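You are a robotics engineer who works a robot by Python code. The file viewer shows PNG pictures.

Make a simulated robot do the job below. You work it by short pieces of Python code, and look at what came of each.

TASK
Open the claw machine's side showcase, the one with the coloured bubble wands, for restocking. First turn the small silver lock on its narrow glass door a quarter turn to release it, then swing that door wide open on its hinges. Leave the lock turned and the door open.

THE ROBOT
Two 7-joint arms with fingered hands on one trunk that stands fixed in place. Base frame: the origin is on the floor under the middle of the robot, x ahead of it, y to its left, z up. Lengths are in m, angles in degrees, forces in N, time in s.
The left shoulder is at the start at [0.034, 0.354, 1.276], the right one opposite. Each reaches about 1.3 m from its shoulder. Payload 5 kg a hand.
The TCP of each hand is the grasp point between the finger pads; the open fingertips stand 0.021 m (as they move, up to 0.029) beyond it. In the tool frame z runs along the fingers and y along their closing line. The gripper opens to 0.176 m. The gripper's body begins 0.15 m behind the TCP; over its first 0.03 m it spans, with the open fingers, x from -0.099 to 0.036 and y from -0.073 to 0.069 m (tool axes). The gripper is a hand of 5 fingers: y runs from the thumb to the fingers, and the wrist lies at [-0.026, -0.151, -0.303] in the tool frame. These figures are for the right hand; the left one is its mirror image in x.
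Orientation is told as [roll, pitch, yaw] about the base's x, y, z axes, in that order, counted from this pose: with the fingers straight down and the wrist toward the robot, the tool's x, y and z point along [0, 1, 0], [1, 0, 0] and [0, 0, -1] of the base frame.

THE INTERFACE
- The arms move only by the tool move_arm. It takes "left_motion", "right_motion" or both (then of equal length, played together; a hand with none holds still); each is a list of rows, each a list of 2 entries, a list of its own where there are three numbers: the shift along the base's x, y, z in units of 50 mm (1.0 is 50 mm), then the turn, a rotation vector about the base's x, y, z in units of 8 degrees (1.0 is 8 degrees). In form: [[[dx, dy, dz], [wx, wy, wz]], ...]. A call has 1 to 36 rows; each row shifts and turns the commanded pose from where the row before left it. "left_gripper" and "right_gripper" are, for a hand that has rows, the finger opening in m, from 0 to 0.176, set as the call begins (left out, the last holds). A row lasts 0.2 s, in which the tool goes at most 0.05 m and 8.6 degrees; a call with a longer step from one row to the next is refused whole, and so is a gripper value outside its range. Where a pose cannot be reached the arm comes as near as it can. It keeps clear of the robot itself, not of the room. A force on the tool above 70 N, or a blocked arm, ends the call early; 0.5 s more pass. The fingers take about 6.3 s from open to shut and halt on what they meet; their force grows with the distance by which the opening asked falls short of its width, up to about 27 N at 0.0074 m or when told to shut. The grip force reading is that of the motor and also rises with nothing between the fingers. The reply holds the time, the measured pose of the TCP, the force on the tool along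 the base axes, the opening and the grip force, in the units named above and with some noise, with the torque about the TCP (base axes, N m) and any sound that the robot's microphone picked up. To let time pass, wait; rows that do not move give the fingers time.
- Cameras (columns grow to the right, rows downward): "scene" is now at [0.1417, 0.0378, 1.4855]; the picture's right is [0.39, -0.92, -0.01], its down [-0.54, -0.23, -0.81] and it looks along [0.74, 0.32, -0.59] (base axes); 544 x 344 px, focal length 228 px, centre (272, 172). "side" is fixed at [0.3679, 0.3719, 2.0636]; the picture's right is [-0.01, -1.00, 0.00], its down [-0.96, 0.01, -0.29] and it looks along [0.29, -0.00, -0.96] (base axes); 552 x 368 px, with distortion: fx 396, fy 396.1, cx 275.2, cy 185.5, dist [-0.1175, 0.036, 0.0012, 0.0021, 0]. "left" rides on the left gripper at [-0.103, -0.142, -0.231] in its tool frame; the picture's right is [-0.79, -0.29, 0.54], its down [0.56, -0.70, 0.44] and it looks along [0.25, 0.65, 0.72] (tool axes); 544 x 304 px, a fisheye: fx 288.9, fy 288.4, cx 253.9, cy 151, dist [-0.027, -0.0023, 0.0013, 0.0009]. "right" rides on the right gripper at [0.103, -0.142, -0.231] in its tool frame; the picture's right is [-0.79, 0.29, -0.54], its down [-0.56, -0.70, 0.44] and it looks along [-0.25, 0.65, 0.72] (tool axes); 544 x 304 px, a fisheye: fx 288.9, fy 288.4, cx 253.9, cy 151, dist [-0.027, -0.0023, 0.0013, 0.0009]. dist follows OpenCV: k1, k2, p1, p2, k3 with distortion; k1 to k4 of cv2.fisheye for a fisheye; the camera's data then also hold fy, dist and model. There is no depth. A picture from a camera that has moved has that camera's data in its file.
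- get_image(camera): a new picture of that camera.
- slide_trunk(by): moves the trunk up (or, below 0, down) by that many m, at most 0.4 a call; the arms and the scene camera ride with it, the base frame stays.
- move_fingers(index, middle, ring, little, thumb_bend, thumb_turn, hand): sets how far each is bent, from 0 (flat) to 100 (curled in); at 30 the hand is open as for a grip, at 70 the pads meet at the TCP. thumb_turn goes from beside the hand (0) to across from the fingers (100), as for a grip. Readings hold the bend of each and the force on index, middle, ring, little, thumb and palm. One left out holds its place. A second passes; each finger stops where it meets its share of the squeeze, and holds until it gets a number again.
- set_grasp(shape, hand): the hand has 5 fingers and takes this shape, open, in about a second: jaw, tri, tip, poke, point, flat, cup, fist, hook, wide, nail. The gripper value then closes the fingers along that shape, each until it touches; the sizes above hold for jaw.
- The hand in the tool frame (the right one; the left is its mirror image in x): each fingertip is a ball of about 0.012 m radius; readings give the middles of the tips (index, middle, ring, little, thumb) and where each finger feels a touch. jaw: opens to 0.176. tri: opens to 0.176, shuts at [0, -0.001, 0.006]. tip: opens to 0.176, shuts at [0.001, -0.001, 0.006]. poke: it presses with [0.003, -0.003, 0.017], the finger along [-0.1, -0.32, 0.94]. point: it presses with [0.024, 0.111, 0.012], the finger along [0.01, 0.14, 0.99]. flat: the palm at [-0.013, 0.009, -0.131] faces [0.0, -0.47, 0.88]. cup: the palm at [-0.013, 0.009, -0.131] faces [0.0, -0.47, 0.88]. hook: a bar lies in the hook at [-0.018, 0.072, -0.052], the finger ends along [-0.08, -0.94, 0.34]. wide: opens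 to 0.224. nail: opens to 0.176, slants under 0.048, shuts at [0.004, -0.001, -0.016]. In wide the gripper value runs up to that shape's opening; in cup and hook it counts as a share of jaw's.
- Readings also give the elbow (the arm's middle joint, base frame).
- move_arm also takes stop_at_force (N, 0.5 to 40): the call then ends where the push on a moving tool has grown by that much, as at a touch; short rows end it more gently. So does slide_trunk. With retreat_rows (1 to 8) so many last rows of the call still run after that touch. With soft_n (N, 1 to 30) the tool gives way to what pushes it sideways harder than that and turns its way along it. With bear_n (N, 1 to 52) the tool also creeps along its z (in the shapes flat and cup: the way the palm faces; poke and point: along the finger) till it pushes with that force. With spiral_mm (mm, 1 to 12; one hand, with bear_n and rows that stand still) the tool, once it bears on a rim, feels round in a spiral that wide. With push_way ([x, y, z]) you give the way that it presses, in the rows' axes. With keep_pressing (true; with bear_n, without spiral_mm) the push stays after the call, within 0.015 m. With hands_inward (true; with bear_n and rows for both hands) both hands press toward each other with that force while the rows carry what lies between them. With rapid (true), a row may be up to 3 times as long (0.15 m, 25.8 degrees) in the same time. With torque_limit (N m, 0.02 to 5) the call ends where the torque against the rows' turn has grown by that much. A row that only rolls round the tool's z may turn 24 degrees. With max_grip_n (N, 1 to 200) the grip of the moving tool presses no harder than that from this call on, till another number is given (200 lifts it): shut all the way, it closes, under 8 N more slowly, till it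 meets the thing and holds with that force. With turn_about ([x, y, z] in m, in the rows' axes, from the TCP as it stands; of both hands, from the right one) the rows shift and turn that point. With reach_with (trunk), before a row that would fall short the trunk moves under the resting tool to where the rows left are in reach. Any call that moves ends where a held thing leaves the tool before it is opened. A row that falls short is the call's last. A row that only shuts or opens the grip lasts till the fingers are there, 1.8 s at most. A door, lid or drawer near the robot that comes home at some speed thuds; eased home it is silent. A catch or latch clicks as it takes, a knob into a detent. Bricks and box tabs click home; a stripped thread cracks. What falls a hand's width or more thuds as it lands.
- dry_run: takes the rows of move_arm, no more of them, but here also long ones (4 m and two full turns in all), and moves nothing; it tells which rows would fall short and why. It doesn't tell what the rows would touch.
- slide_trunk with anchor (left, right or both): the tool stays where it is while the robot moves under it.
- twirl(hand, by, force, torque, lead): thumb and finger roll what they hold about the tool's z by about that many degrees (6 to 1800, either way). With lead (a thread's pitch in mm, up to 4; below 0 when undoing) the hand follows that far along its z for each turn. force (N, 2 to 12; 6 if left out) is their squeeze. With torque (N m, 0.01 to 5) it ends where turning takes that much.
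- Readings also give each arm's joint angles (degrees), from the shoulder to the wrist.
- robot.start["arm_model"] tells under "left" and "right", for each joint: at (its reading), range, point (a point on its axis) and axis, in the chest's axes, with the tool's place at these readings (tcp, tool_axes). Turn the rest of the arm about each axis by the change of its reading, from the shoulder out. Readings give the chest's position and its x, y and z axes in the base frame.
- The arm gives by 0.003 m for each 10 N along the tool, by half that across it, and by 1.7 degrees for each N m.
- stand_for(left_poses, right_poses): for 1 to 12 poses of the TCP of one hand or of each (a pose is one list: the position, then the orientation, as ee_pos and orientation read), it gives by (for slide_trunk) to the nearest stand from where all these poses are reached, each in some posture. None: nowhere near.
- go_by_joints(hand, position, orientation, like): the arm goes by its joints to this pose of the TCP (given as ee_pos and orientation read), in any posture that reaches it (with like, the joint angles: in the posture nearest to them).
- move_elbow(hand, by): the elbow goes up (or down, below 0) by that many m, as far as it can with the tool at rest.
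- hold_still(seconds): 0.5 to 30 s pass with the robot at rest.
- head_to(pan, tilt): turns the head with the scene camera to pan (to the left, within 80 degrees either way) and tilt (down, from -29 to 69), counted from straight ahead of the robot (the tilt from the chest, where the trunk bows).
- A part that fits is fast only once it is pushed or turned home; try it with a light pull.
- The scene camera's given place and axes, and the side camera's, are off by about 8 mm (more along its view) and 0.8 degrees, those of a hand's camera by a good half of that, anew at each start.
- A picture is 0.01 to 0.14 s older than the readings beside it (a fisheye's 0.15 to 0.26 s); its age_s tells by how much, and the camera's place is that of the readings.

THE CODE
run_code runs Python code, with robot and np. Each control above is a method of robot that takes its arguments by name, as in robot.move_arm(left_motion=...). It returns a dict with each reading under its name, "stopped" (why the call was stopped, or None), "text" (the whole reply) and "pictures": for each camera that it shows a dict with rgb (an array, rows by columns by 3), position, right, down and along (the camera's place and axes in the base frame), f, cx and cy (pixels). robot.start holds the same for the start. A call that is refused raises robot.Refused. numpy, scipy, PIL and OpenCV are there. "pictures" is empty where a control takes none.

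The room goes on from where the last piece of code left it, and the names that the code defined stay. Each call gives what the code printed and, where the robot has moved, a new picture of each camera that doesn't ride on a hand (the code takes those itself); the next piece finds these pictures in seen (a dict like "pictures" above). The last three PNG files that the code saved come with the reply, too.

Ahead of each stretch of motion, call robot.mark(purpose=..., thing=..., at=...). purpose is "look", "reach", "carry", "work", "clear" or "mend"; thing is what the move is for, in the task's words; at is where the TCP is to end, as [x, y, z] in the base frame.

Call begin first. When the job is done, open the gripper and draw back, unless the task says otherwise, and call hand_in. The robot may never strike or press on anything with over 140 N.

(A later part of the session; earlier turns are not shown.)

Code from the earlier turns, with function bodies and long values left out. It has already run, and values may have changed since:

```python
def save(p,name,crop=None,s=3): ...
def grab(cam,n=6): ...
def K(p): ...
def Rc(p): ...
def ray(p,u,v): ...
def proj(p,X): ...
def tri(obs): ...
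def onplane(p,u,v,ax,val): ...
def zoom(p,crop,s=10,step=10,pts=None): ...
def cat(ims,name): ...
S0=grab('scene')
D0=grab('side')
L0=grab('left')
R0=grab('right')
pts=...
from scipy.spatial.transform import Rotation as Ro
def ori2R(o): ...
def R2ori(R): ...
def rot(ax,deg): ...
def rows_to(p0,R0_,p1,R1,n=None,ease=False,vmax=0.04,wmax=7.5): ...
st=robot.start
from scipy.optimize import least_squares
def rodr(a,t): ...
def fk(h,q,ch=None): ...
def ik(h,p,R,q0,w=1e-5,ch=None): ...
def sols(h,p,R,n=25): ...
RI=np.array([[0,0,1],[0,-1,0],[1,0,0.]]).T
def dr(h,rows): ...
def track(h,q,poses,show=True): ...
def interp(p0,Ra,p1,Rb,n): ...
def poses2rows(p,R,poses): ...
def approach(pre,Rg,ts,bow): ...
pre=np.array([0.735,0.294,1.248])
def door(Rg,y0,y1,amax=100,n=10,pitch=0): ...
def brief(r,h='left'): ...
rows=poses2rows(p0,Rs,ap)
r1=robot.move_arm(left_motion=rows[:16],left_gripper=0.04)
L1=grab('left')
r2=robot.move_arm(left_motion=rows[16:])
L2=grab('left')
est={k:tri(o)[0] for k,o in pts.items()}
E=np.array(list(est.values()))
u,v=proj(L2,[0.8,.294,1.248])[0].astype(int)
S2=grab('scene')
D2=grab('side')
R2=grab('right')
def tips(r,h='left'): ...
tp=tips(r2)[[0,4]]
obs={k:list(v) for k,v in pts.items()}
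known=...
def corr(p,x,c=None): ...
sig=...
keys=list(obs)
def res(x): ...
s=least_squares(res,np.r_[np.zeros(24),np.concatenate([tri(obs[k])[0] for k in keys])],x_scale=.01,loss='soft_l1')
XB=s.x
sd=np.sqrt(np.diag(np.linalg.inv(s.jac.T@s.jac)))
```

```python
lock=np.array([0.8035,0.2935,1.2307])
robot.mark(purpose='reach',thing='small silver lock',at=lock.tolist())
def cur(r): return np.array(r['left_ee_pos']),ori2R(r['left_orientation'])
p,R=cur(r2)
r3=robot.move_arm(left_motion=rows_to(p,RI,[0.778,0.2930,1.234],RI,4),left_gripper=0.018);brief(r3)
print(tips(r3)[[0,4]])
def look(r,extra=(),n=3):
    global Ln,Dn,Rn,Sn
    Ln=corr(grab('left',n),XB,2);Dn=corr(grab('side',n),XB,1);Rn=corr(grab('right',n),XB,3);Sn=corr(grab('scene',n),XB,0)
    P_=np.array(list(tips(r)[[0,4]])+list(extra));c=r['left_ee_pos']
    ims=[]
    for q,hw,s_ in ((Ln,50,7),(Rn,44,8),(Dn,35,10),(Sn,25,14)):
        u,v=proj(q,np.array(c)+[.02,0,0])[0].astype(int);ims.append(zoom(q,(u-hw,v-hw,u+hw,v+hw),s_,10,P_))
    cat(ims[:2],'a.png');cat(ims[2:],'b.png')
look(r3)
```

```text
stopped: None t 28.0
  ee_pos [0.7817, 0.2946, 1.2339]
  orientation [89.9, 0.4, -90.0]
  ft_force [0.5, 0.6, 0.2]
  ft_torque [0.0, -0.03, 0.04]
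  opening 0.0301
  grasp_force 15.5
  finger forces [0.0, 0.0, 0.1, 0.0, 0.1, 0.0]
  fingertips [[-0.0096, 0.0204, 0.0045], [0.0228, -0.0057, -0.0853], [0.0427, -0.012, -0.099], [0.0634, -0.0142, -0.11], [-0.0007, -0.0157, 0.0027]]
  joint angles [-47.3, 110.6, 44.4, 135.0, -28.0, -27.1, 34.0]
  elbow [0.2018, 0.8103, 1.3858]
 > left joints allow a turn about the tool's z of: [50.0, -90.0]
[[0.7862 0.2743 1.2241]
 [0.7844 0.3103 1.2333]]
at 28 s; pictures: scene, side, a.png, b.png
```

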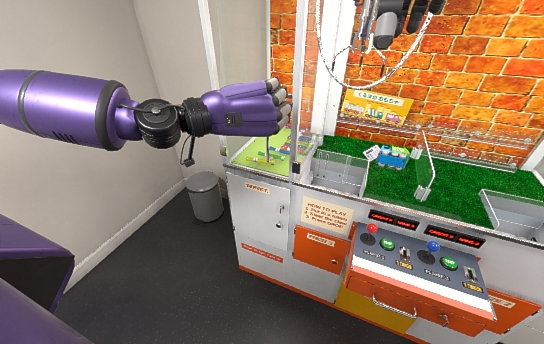

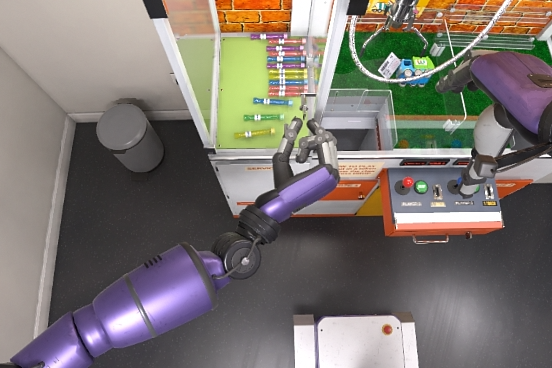

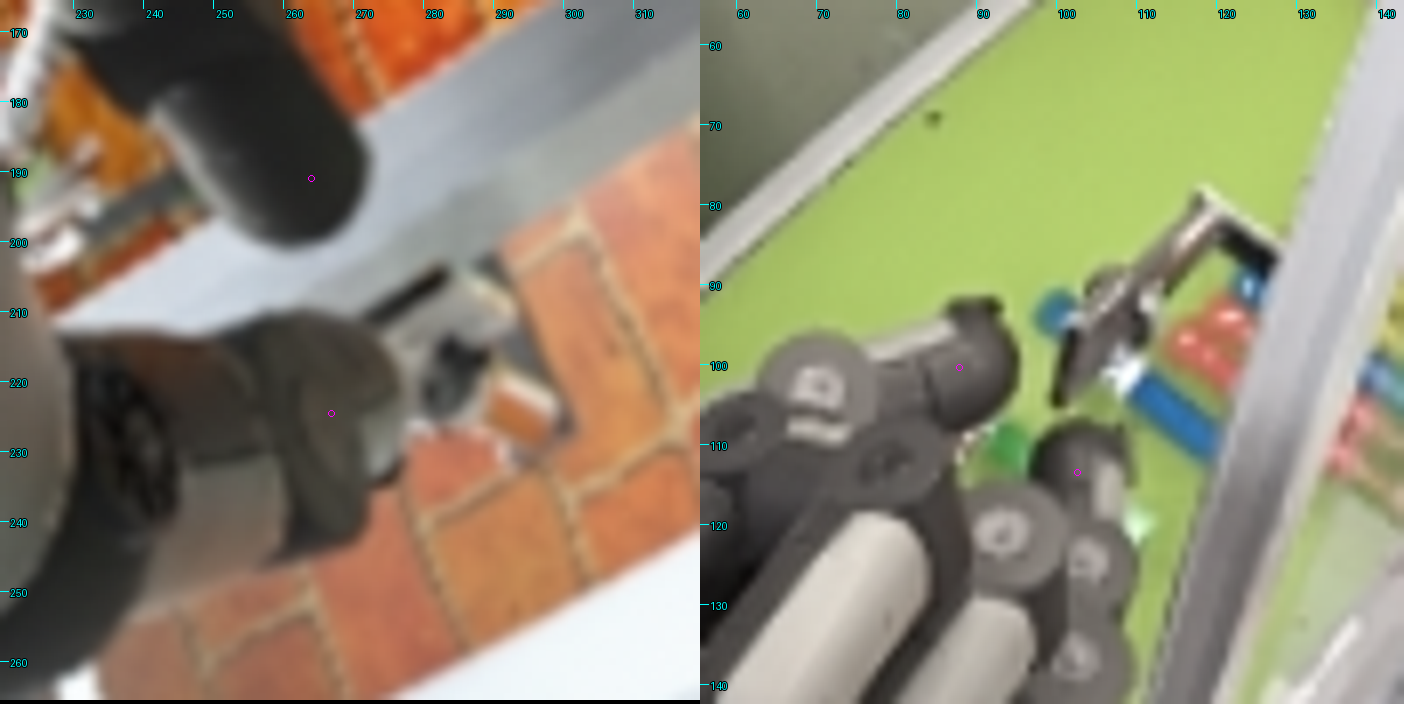

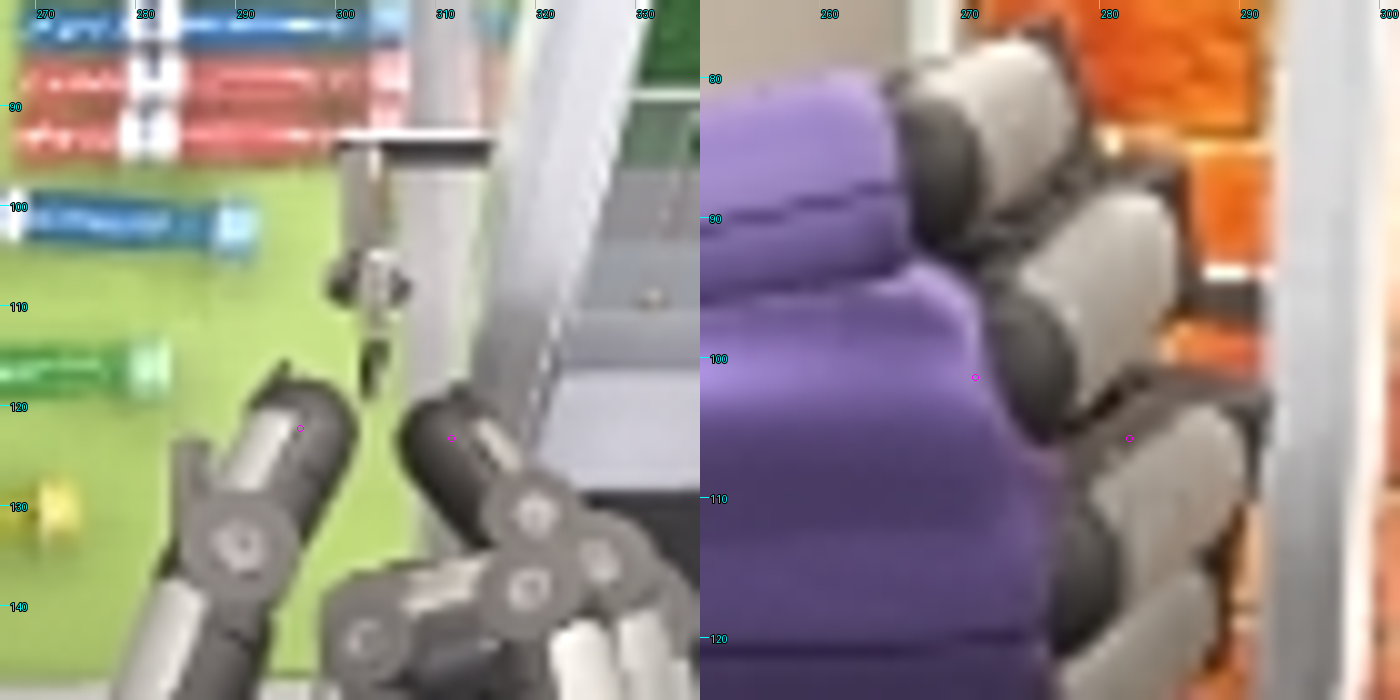

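```python
p,R=cur(r3)
pc=np.array([-0.005,0.0015,0.0036])
Rg=rot([1,0,0],-16)@RI
C=np.array([0.8085,0.2935,1.2307]);g=C-Rg@pc;print(g)
rin=rows_to(p,RI,g,Rg,4)
def roll_poses(g,Rg,a,n): return [(C+rot([1,0,0],a*t)@(g-C),rot([1,0,0],a*t)@Rg) for t in np.arange(1,n+1)/n]
for a in (105,-100): print(a,dr('left',rin+poses2rows(g,Rg,roll_poses(g,Rg,a,20))))
r4=robot.move_arm(left_motion=rin,stop_at_force=4);brief(r4);print(tips(r4)[[0,4]])
look(r4)
```

```text
[0.8049 0.2963 1.2351]
105 every row is in reach
-100 left hand would fall short: row 22 (row 22: joint 1, 6 at its end (1 is at the shoulder); short by 0.002 m and 5.0 degrees; another posture of the arm reaches the last pose; with reach_with the robot looks for a place from which the rows are in reach)
stopped: None t 30.3
  ee_pos [0.8045, 0.2944, 1.2363]
  orientation [90.1, -15.7, -90.3]
  ft_force [0.3, -0.1, -0.6]
  ft_torque [-0.03, -0.01, 0.0]
  opening 0.0219
  grasp_force 0.0
  finger forces [0.1, 0.0, 0.1, 0.0, 0.0, 0.0]
  fingertips [[-0.0119, 0.0211, 0.0069], [0.024, -0.0056, -0.0826], [0.0452, -0.0119, -0.0961], [0.0641, -0.0151, -0.1083], [-0.0001, -0.0228, 0.0045]]
  joint angles [-58.5, 111.1, 50.7, 131.4, -48.1, -34.6, 60.7]
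  elbow [0.2257, 0.81, 1.3504]
 > left joints allow a turn about the tool's z of: [60.0, -80.0]
[[0.8113 0.2708 1.2306]
 [0.8091 0.3163 1.23  ]]
at 30 s; pictures: scene, side, a.png, b.png
```

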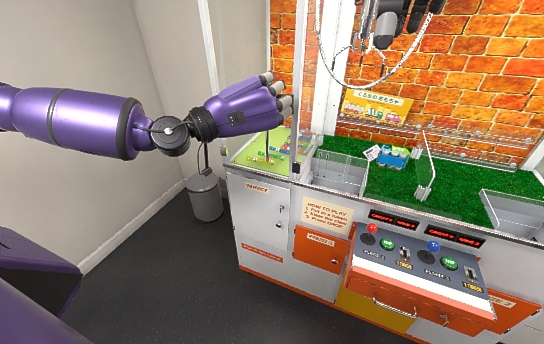

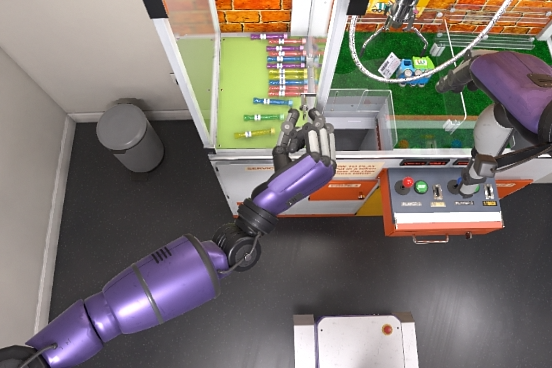

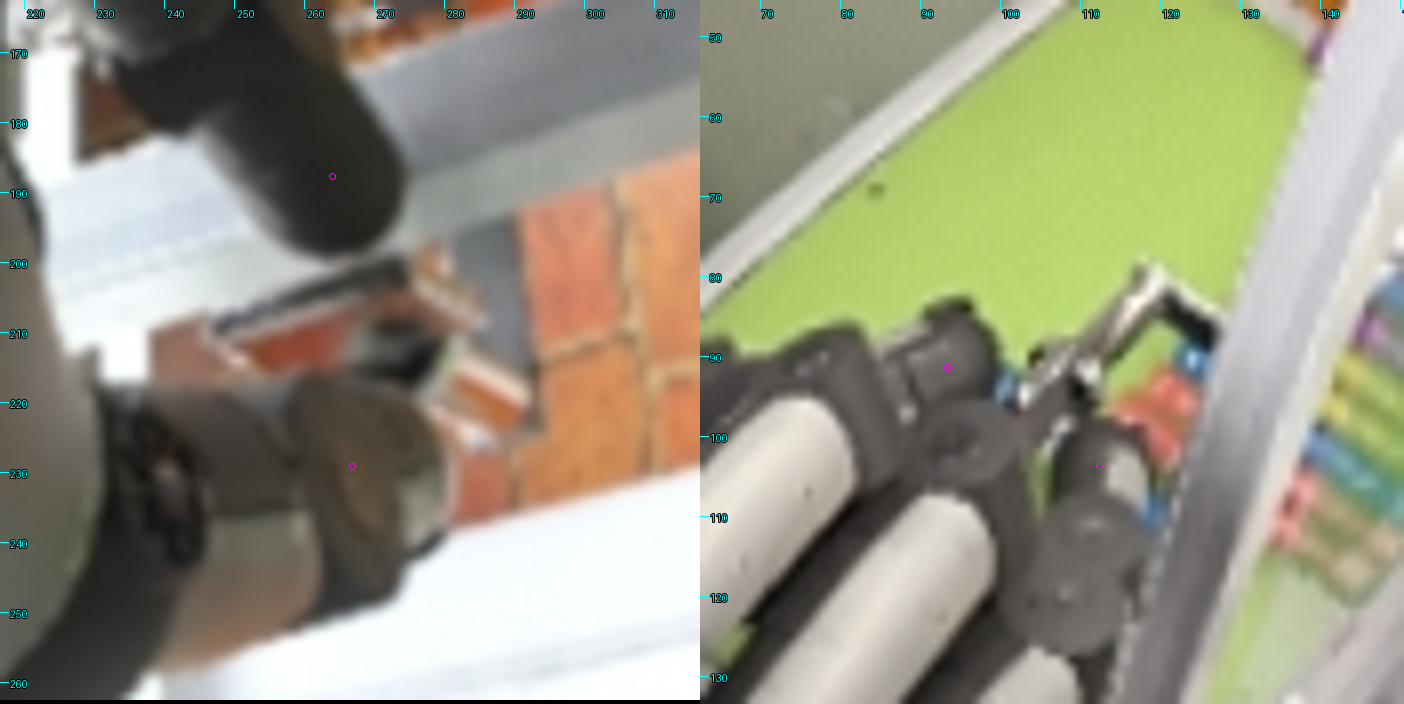

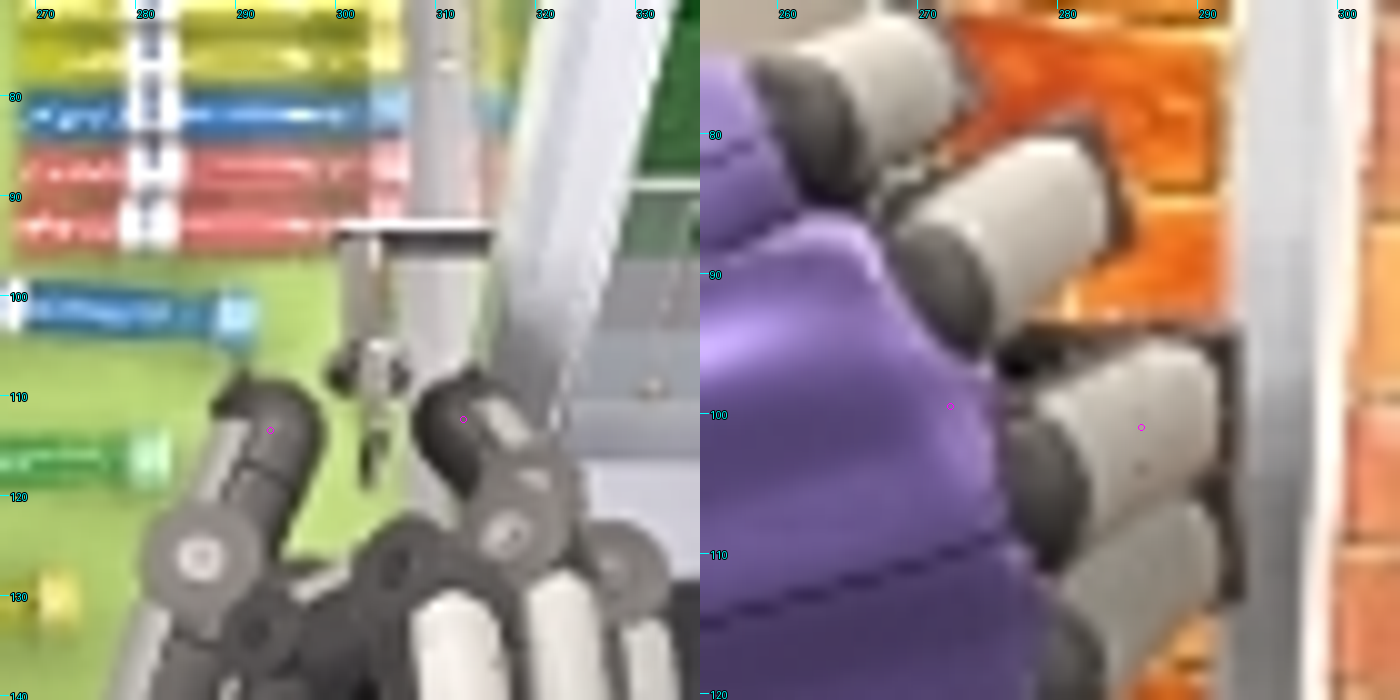

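```python
Z=[[0,0,0],[0,0,0]]
r5=robot.move_arm(left_motion=[Z],left_gripper=0.0);brief(r5);print(tips(r5)[[0,4]])
look(r5)
```

```text
stopped: None t 32.2
  ee_pos [0.8052, 0.2959, 1.2347]
  orientation [90.2, -15.8, -90.2]
  ft_force [1.2, 1.9, 0.2]
  ft_torque [-0.03, 0.05, -0.04]
  opening 0.0042
  grasp_force 27.1
  finger forces [18.6, 0.0, 0.0, 0.0, 20.0, 0.0]
  fingertips [[-0.0117, 0.011, 0.0064], [0.0174, -0.0067, -0.0925], [0.0443, -0.0121, -0.1048], [0.063, -0.0125, -0.1162], [0.0005, -0.0109, 0.0043]]
  joint angles [-58.6, 111.1, 50.7, 131.4, -48.4, -34.6, 60.8]
  elbow [0.2271, 0.8101, 1.352]
 > left_mean force: [0.24, 0.35, 0.35]
 > left_touch: [[-0.0085, 0.0034, 0.0058], -, -, -, [-0.0034, -0.0013, 0.004]]
 > right_mean force: [-0.25, 0.08, 0.11]
 > left joints allow a turn about the tool's z of: [60.0, -80.0]
[[0.8116 0.2821 1.2265]
 [0.8095 0.3065 1.2322]]
at 32 s; pictures: scene, side, a.png, b.png
```

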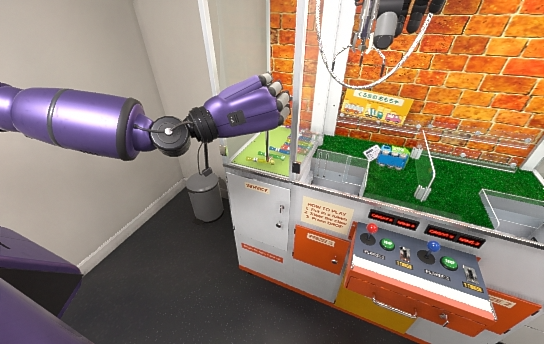

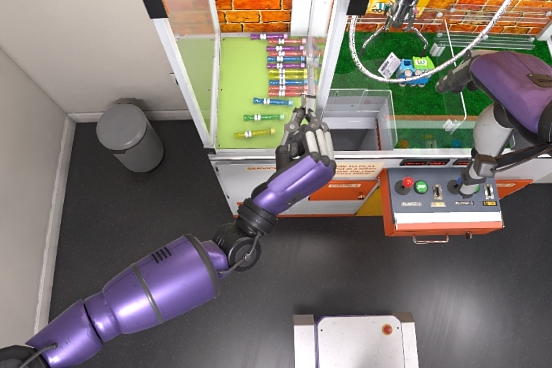

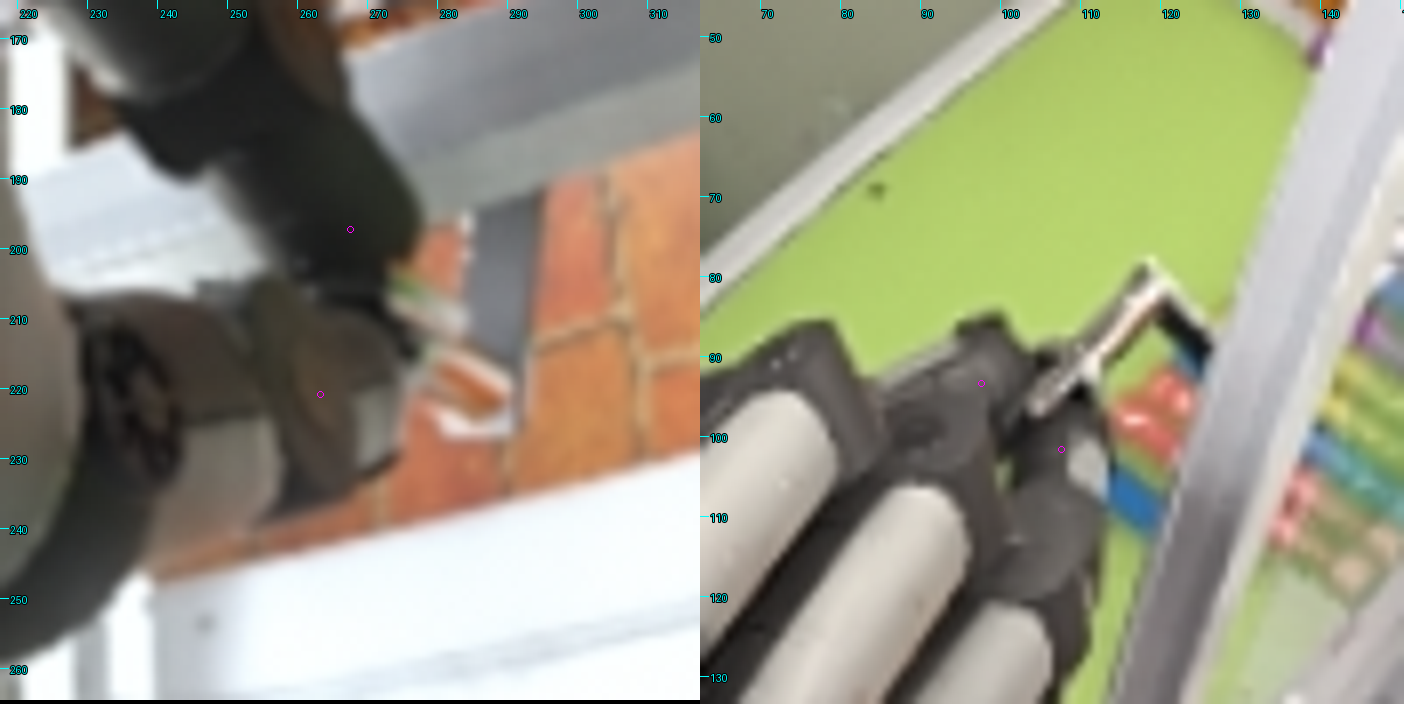

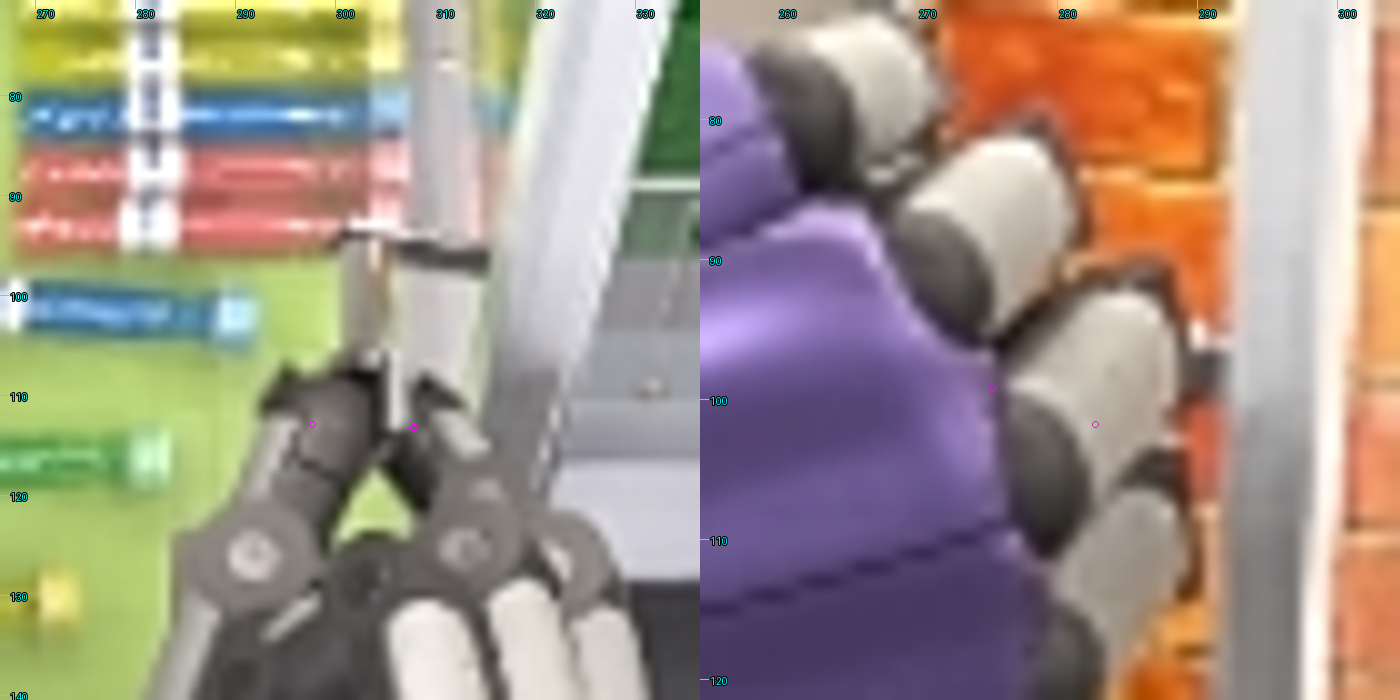

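```python
ta=np.array([0,-0.0023,-0.0047])
p,R=cur(r5)
f=np.array([.5]+[1]*12+[.7,.5,.4]);f=f/f.sum()*80
robot.mark(purpose='work',thing='small silver lock',at=(p+ta-rot([1,0,0],80)@ta).tolist())
r6=robot.move_arm(left_motion=[[[0,0,0],[a/8,0,0]] for a in f],turn_about=ta.tolist(),torque_limit=0.3);brief(r6);print(tips(r6)[[0,4]])
look(r6)
```

```text
stopped: None t 36.1
  ee_pos [0.8034, 0.2916, 1.232]
  orientation [89.4, 64.1, -90.3]
  ft_force [-0.4, 5.3, -2.5]
  ft_torque [-0.05, 0.07, 0.0]
  opening 0.0029
  grasp_force 26.7
  finger forces [29.0, 0.1, 0.0, 0.0, 22.8, 0.0]
  fingertips [[-0.002, 0.013, 0.0061], [0.0154, -0.0038, -0.1034], [0.0444, -0.0073, -0.1143], [0.0655, -0.0093, -0.1236], [0.0026, -0.0121, 0.0054]]
  joint angles [-20.6, 146.0, 25.7, 131.5, 37.5, -29.6, -38.8]
  elbow [0.2333, 0.6194, 1.65]
 > left_touch: [[-0.0008, 0.0047, 0.0058], -, -, -, [0.001, -0.0014, 0.0048]]
 > left joints allow a turn about the tool's z of: [70.0, -60.0]
[[0.8095 0.2877 1.2194]
 [0.8088 0.2946 1.244 ]]
at 36 s; pictures: scene, side, a.png, b.png
```

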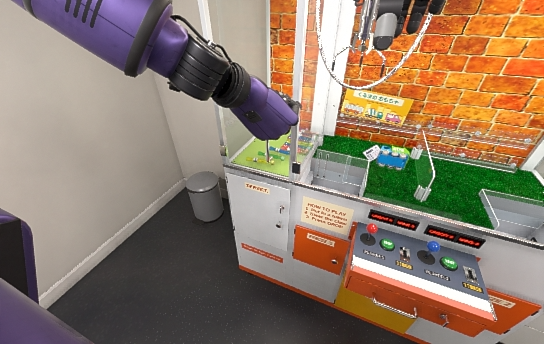

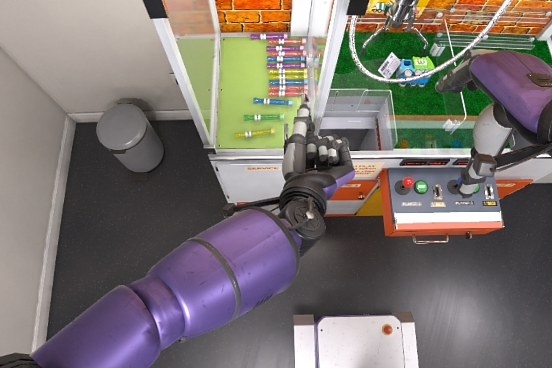

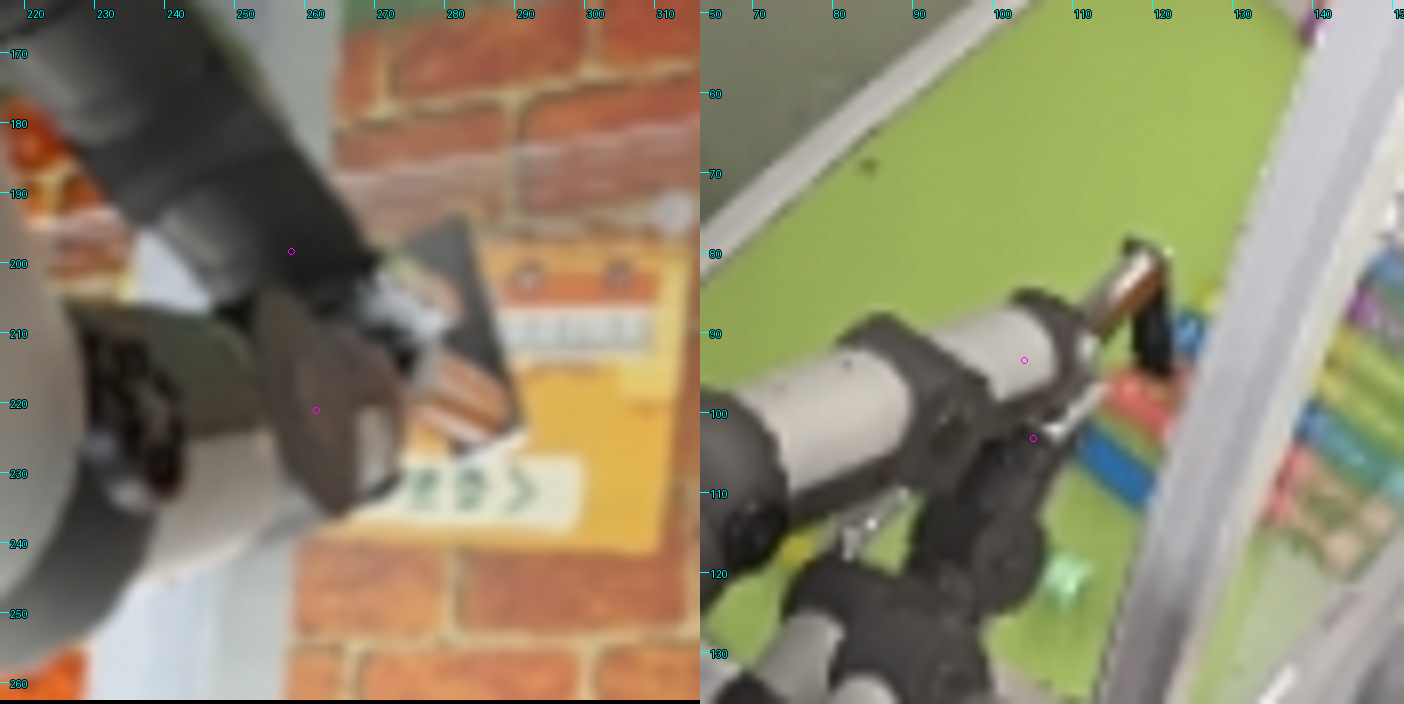

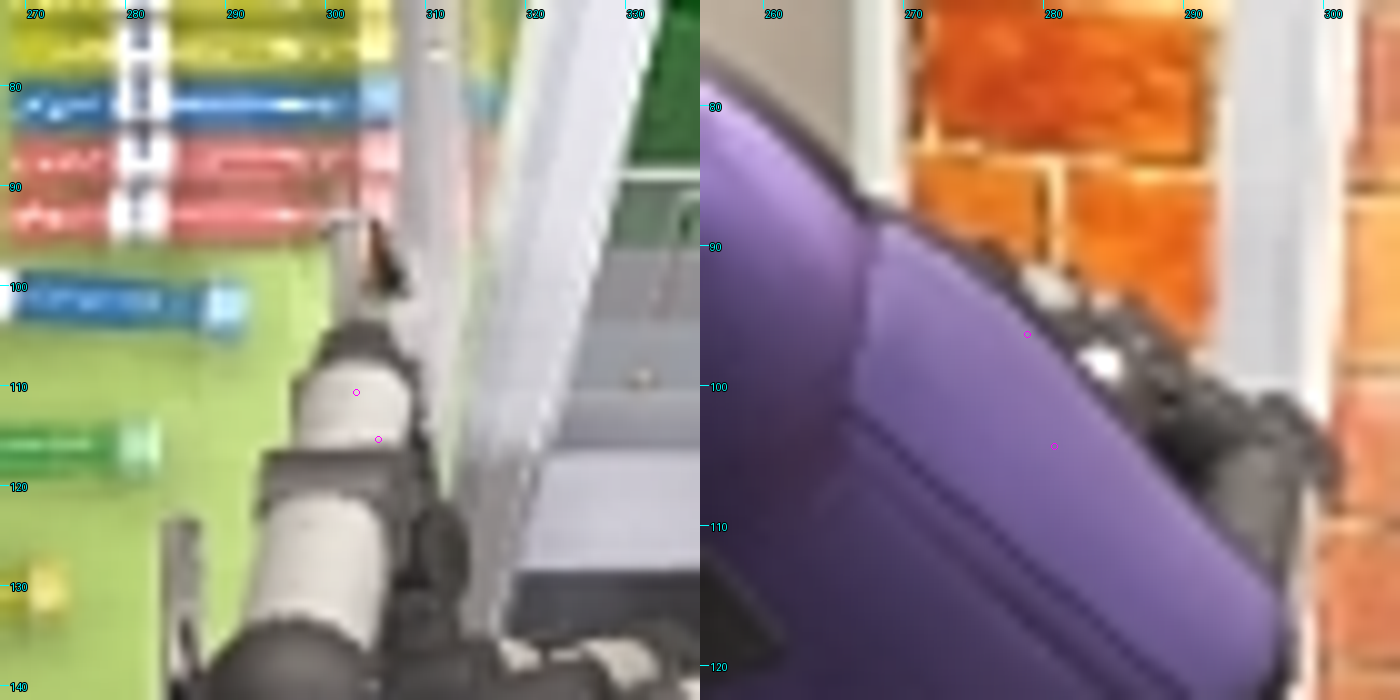

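```python
def ang(p,a,b,x=0.858):
    A=onplane(p,*a,0,x);B=onplane(p,*b,0,x);d=B-A;return A,B,np.degrees(np.arctan2(-d[2],-d[1]))
print(ang(Ln,(291.3,223),(283,193.5)))
print(ang(Rn,(121.8,81),(122.6,94.5)))
print(robot.dry_run(left_motion=[[[0,0,0],[3/8,0,0]]]*13)['text'])
```

```text
(array([0.858 , 0.302 , 1.2344]), array([0.858 , 0.2894, 1.1976]), np.float64(71.09704705444784))
(array([0.858 , 0.2883, 1.2408]), array([0.858 , 0.2775, 1.2075]), np.float64(72.16284266115775))
every row is in reach
left fingertips at the last pose, as now bent (base frame): [[0.81, 0.293, 1.221], [0.701, 0.273, 1.234], [0.689, 0.244, 1.231], [0.68, 0.223, 1.228], [0.809, 0.284, 1.245]]
at 36 s; pictures: scene, side
```

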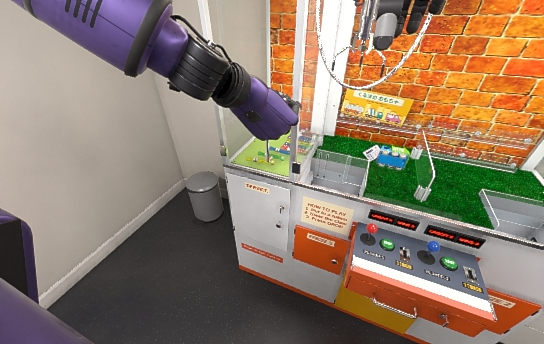

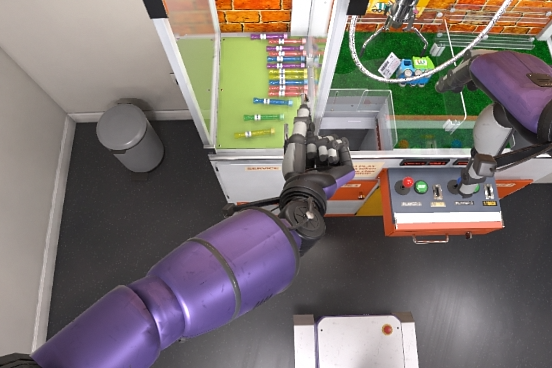

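```python
r7=robot.move_arm(left_motion=[[[0,0.001/8/.05,-0.0005/8/.05],[22/8/8,0,0]]]*8,turn_about=[0,0.001,-0.0005],torque_limit=0.2);brief(r7);print(tips(r7)[[0,4]])
look(r7)
```

```text
stopped: None t 38.1
  ee_pos [0.8035, 0.2913, 1.2318]
  orientation [79.2, 86.1, -100.9]
  ft_force [0.1, 2.6, -2.1]
  ft_torque [-0.16, 0.16, 0.08]
  opening 0.0034
  grasp_force 27.1
  finger forces [29.0, 0.0, 0.0, 0.0, 21.1, 0.1]
  fingertips [[-0.0021, 0.0137, 0.0062], [0.0154, -0.0038, -0.1034], [0.0444, -0.0073, -0.1143], [0.0655, -0.0093, -0.1236], [0.0032, -0.0111, 0.0037]]
  joint angles [-27.2, 146.0, 37.3, 130.2, 56.8, -48.3, -71.0]
  elbow [0.2733, 0.6156, 1.6314]
 > left_touch: [[-0.0018, 0.0044, 0.0062], -, -, -, [0.0024, -0.001, 0.0045]]
 > left joints allow a turn about the tool's z of: [50.0, -70.0]
[[0.8095 0.2925 1.2179]
 [0.8073 0.2888 1.243 ]]
at 38 s; pictures: scene, side, a.png, b.png
```

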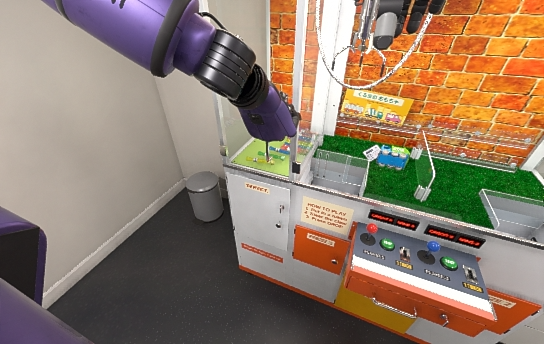

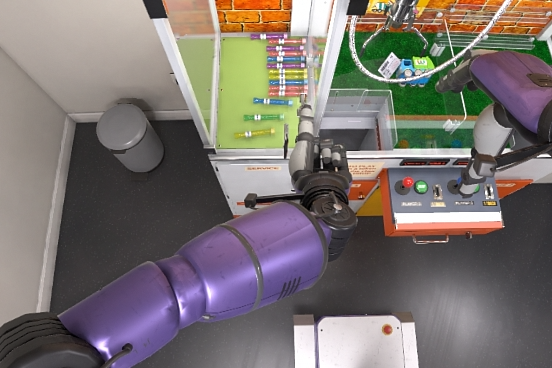

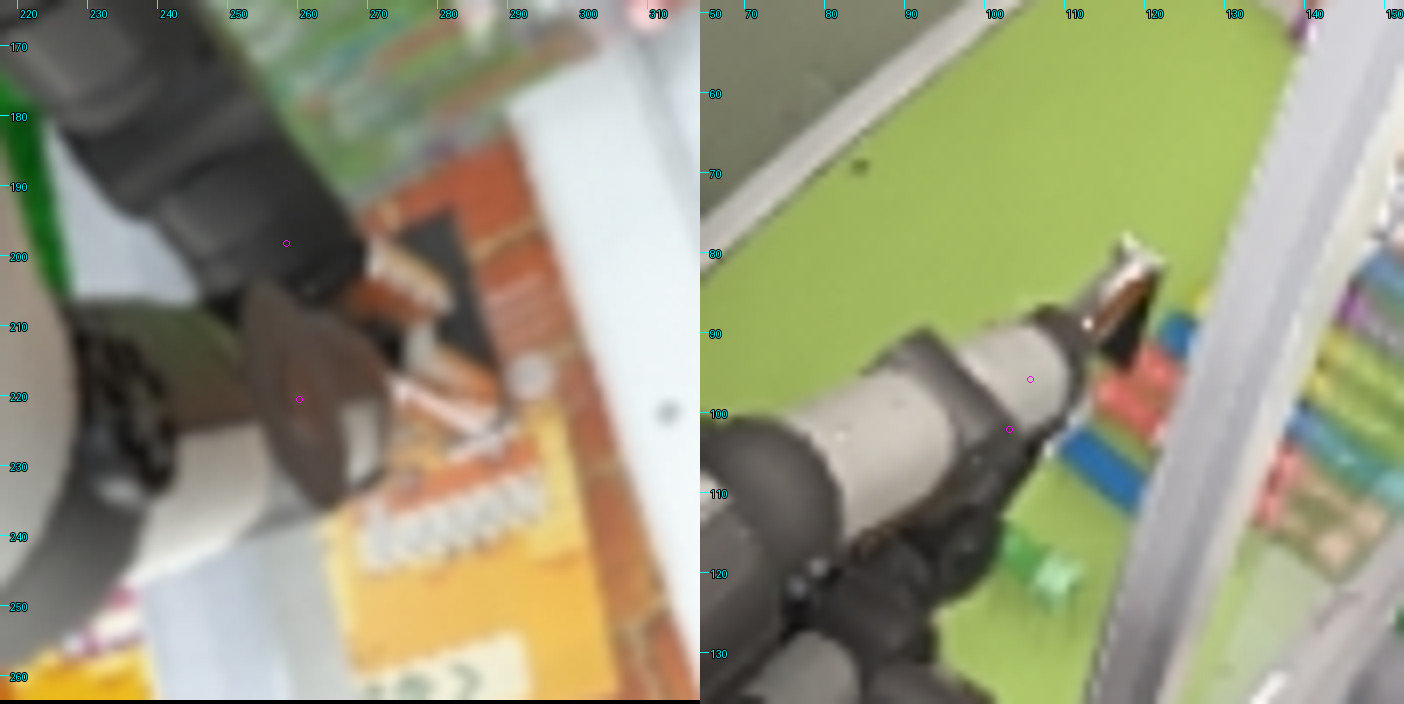

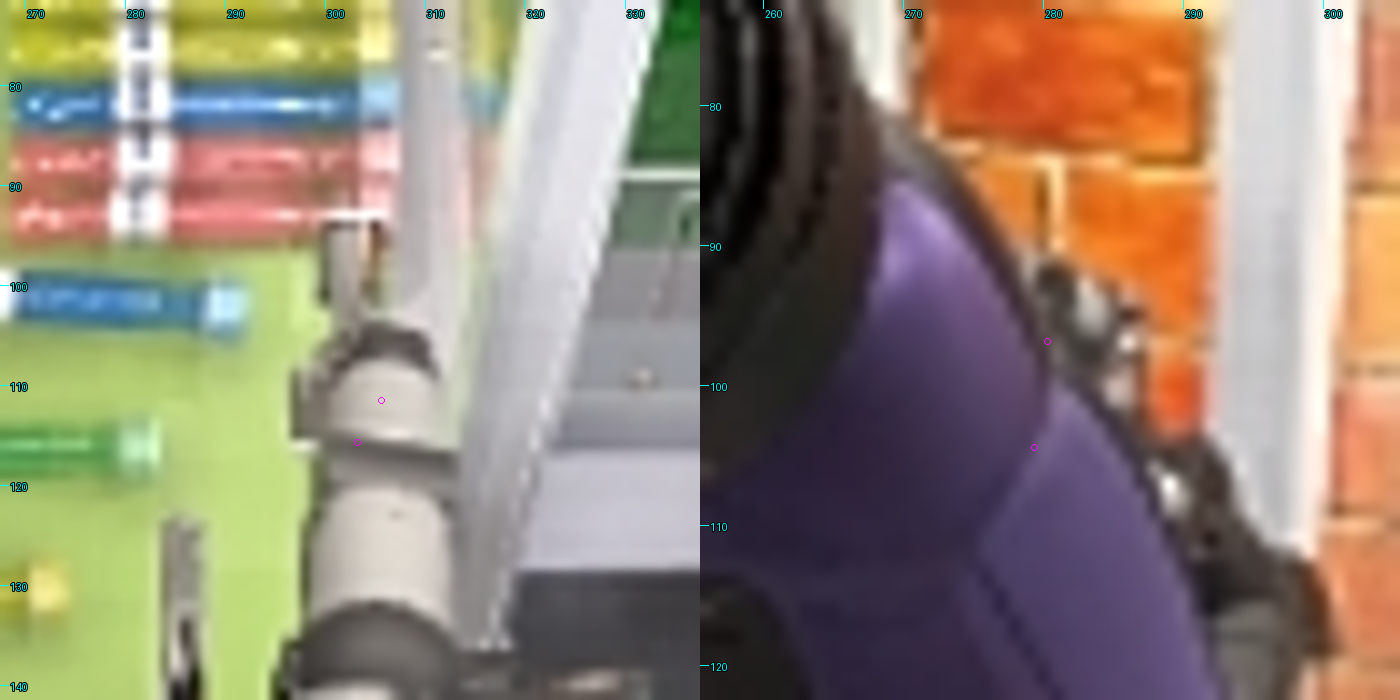

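```python
print(ang(Ln,(290.5,223.5),(281.5,193)))
print(ang(Rn,(121.8,81),(118,94.5)))
p,R=cur(r7);Rcmd=rot([1,0,0],86)@RI
hd=np.array([0.7903,0.333,1.09]);hg=np.array([0.828,0.562,1.09])
for pitch in (0,15,30):
  for y0,y1 in ((15,-65),(15,-75),(15,-85)):
    d=door(RI,y0,y1,100,10,pitch)
    b=[(p-[.045,0,0],Rcmd)]
    mid=interp(b[-1][0],Rcmd,d[0][0]-.04*d[0][1][:,2],d[0][1],6)
    out=[(d[-1][0]-.06*d[-1][1][:,2],d[-1][1])]
    print(pitch,y0,y1,dr('left',poses2rows(p,Rcmd,b+mid+d+out))[:170])
```

```text
(array([0.858 , 0.2986, 1.237 ]), array([0.858 , 0.2999, 1.1962]), np.float64(91.92458590550055))
(array([0.858 , 0.288 , 1.2406]), array([0.858 , 0.2873, 1.1984]), np.float64(88.96399295261192))
0 15 -65 left hand would fall short: row 18, 19 (row 18: joint 5, 6 at its end (1 is at the shoulder); short by 0.007 m and 1.0 degrees; no clear posture reaches the last pose fro
0 15 -75 left hand would fall short: row 18, 19 (row 18: joint 5, 6 at its end (1 is at the shoulder); short by 0.034 m and 8.0 degrees; no clear posture reaches the last pose fro
0 15 -85 left hand would fall short: row 17, 18, 19 (row 17: joint 5, 6 at its end (1 is at the shoulder); short by 0.02 m and 5.0 degrees; no clear posture reaches the last pose 
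15 15 -65 left hand would fall short: row 19 (row 19: joint 6 at its end (1 is at the shoulder); short by 0.008 m and 1.0 degrees; the last pose is in reach with the trunk moved by
15 15 -75 left hand would fall short: row 18, 19 (row 18: joint 6 at its end (1 is at the shoulder); short by 0.026 m and 5.0 degrees; no clear posture reaches the last pose from h
15 15 -85 left hand would fall short: row 18, 19 (row 18: joint 6 at its end (1 is at the shoulder); short by 0.041 m and 10.0 degrees; no clear posture reaches the last pose from 
30 15 -65 every row is in reach
30 15 -75 left hand would fall short: row 19 (row 19: joint 6 at its end (1 is at the shoulder); short by 0.059 m and 0.0 degrees; no clear posture reaches the last pose from here;
30 15 -85 left hand would fall short: row 18, 19 (row 18: joint 6 at its end (1 is at the shoulder); short by 0.024 m and 6.0 degrees; no clear posture reaches the last pose from h
at 38 s; pictures: scene, side
```

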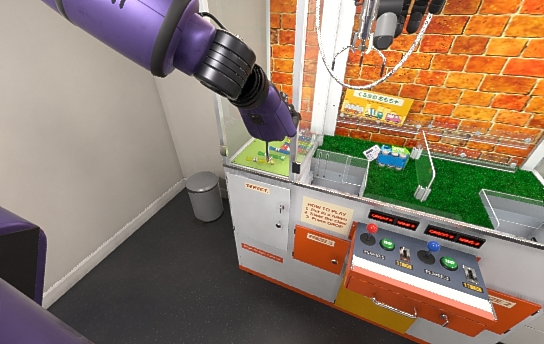

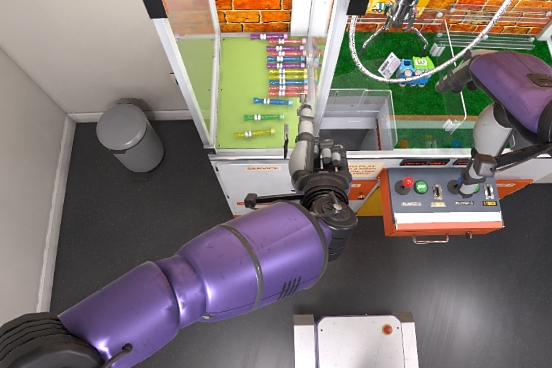

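```python
hd=np.array([0.7900,0.333,1.065]);hg=np.array([0.828,0.562,1.065])
d=door(RI,18,-62,98,10,20);Rh=d[0][1]
preh=hd-.045*Rh[:,2]
a1=p-[.012,0,0];a2=p-[.034,0,0]
f=np.array([.5,.85]+[1]*10+[.75,.35]);ts=np.cumsum(f)/f.sum();w=Ro.from_matrix(Rh@Rcmd.T).as_rotvec()
c1=a2+[-.04,0,-.005];c2=preh+[-.012,-.004,.03]
mid=[((1-t)**3*a2+3*t*(1-t)**2*c1+3*t*t*(1-t)*c2+t**3*preh,Ro.from_rotvec(w*t).as_matrix()@Rcmd) for t in ts]
path=[(a1,Rcmd),(a2,Rcmd)]+mid
for a,B in path: print(a,(a+B@[-.01,.031,.007]).round(3),(a+B@[0,-.031,.005]).round(3),(a+B@[.075,.045,-.06]).round(3))
out=[(d[-1][0]-.06*d[-1][1][:,2],d[-1][1])]
t=dr('left',poses2rows(p,Rcmd,path+d+out));print(t)
if t.startswith('every'):
    robot.mark(purpose='clear',thing='small silver lock',at=a2.tolist())
    r8=robot.move_arm(left_motion=[Z],left_gripper=0.034);print(r8['left_opening'],r8['left_finger forces'])
    robot.mark(purpose='reach',thing='handle of the narrow glass door',at=hd.tolist())
    r9=robot.move_arm(left_motion=poses2rows(p,Rcmd,path));brief(r9);print(tips(r9)[[0,4]])
    look(r9,[hd,hd+[0,0,.04],hd-[0,0,.04]])
```

```text
[0.7915 0.2913 1.2318] [0.798 0.299 1.2  ] [0.796 0.293 1.263] [0.732 0.213 1.192]
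[0.7695 0.2913 1.2318] [0.776 0.299 1.2  ] [0.774 0.293 1.263] [0.71  0.213 1.192]
[0.7649 0.2914 1.2307] [0.772 0.297 1.199] [0.77  0.296 1.261] [0.706 0.21  1.196]
[0.7581 0.2921 1.2265] [0.765 0.295 1.194] [0.763 0.3   1.257] [0.703 0.206 1.201]
[0.7517 0.2936 1.2184] [0.758 0.293 1.186] [0.756 0.305 1.247] [0.7   0.202 1.204]
[0.7468 0.2958 1.2074] [0.753 0.291 1.175] [0.751 0.311 1.235] [0.699 0.201 1.204]
[0.7434 0.2984 1.1942] [0.75  0.29  1.163] [0.747 0.317 1.219] [0.699 0.202 1.203]
[0.7411 0.3014 1.1793] [0.748 0.29  1.149] [0.744 0.323 1.202] [0.701 0.205 1.2  ]
[0.7401 0.3045 1.1635] [0.747 0.289 1.135] [0.742 0.329 1.183] [0.704 0.21  1.196]
[0.74   0.3077 1.1472] [0.748 0.29  1.12 ] [0.741 0.334 1.164] [0.708 0.217 1.191]
[0.7407 0.3109 1.1311] [0.749 0.29  1.107] [0.741 0.339 1.145] [0.712 0.225 1.186]
[0.7422 0.3138 1.1158] [0.752 0.29  1.094] [0.741 0.344 1.126] [0.717 0.234 1.181]
[0.7442 0.3164 1.102 ] [0.755 0.291 1.083] [0.742 0.347 1.108] [0.723 0.244 1.177]
[0.7467 0.3184 1.0902] [0.758 0.291 1.075] [0.743 0.35  1.093] [0.728 0.255 1.173]
[0.7488 0.3195 1.0831] [0.761 0.291 1.07 ] [0.744 0.351 1.083] [0.733 0.264 1.172]
[0.7498 0.3199 1.0804] [0.762 0.291 1.069] [0.745 0.351 1.079] [0.734 0.268 1.171]
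every row is in reach
0.0347 [0.0, 0.0, 0.0, 0.0, 0.0, 0.1]
stopped: None t 43.3
  ee_pos [0.7509, 0.3188, 1.0807]
  orientation [70.2, -0.1, -72.2]
  ft_force [0.9, 0.6, -0.3]
  ft_torque [-0.04, 0.01, 0.02]
  opening 0.0382
  grasp_force 0.0
  finger forces [0.0, 0.1, 0.0, 0.1, 0.0, 0.0]
  fingertips [[-0.0091, 0.0271, 0.0073], [0.0221, -0.0065, -0.0811], [0.0441, -0.013, -0.0976], [0.063, -0.0154, -0.1083], [0.0003, -0.0312, 0.0049]]
  joint angles [-57.0, 118.5, 46.3, 140.3, -1.7, -51.0, 27.6]
  elbow [0.2745, 0.7809, 1.3832]
 > left joints allow a turn about the tool's z of: [110.0, -60.0]
[[0.7628 0.2941 1.0697]
 [0.7458 0.3499 1.0793]]
at 43 s; pictures: scene, side, a.png, b.png
```

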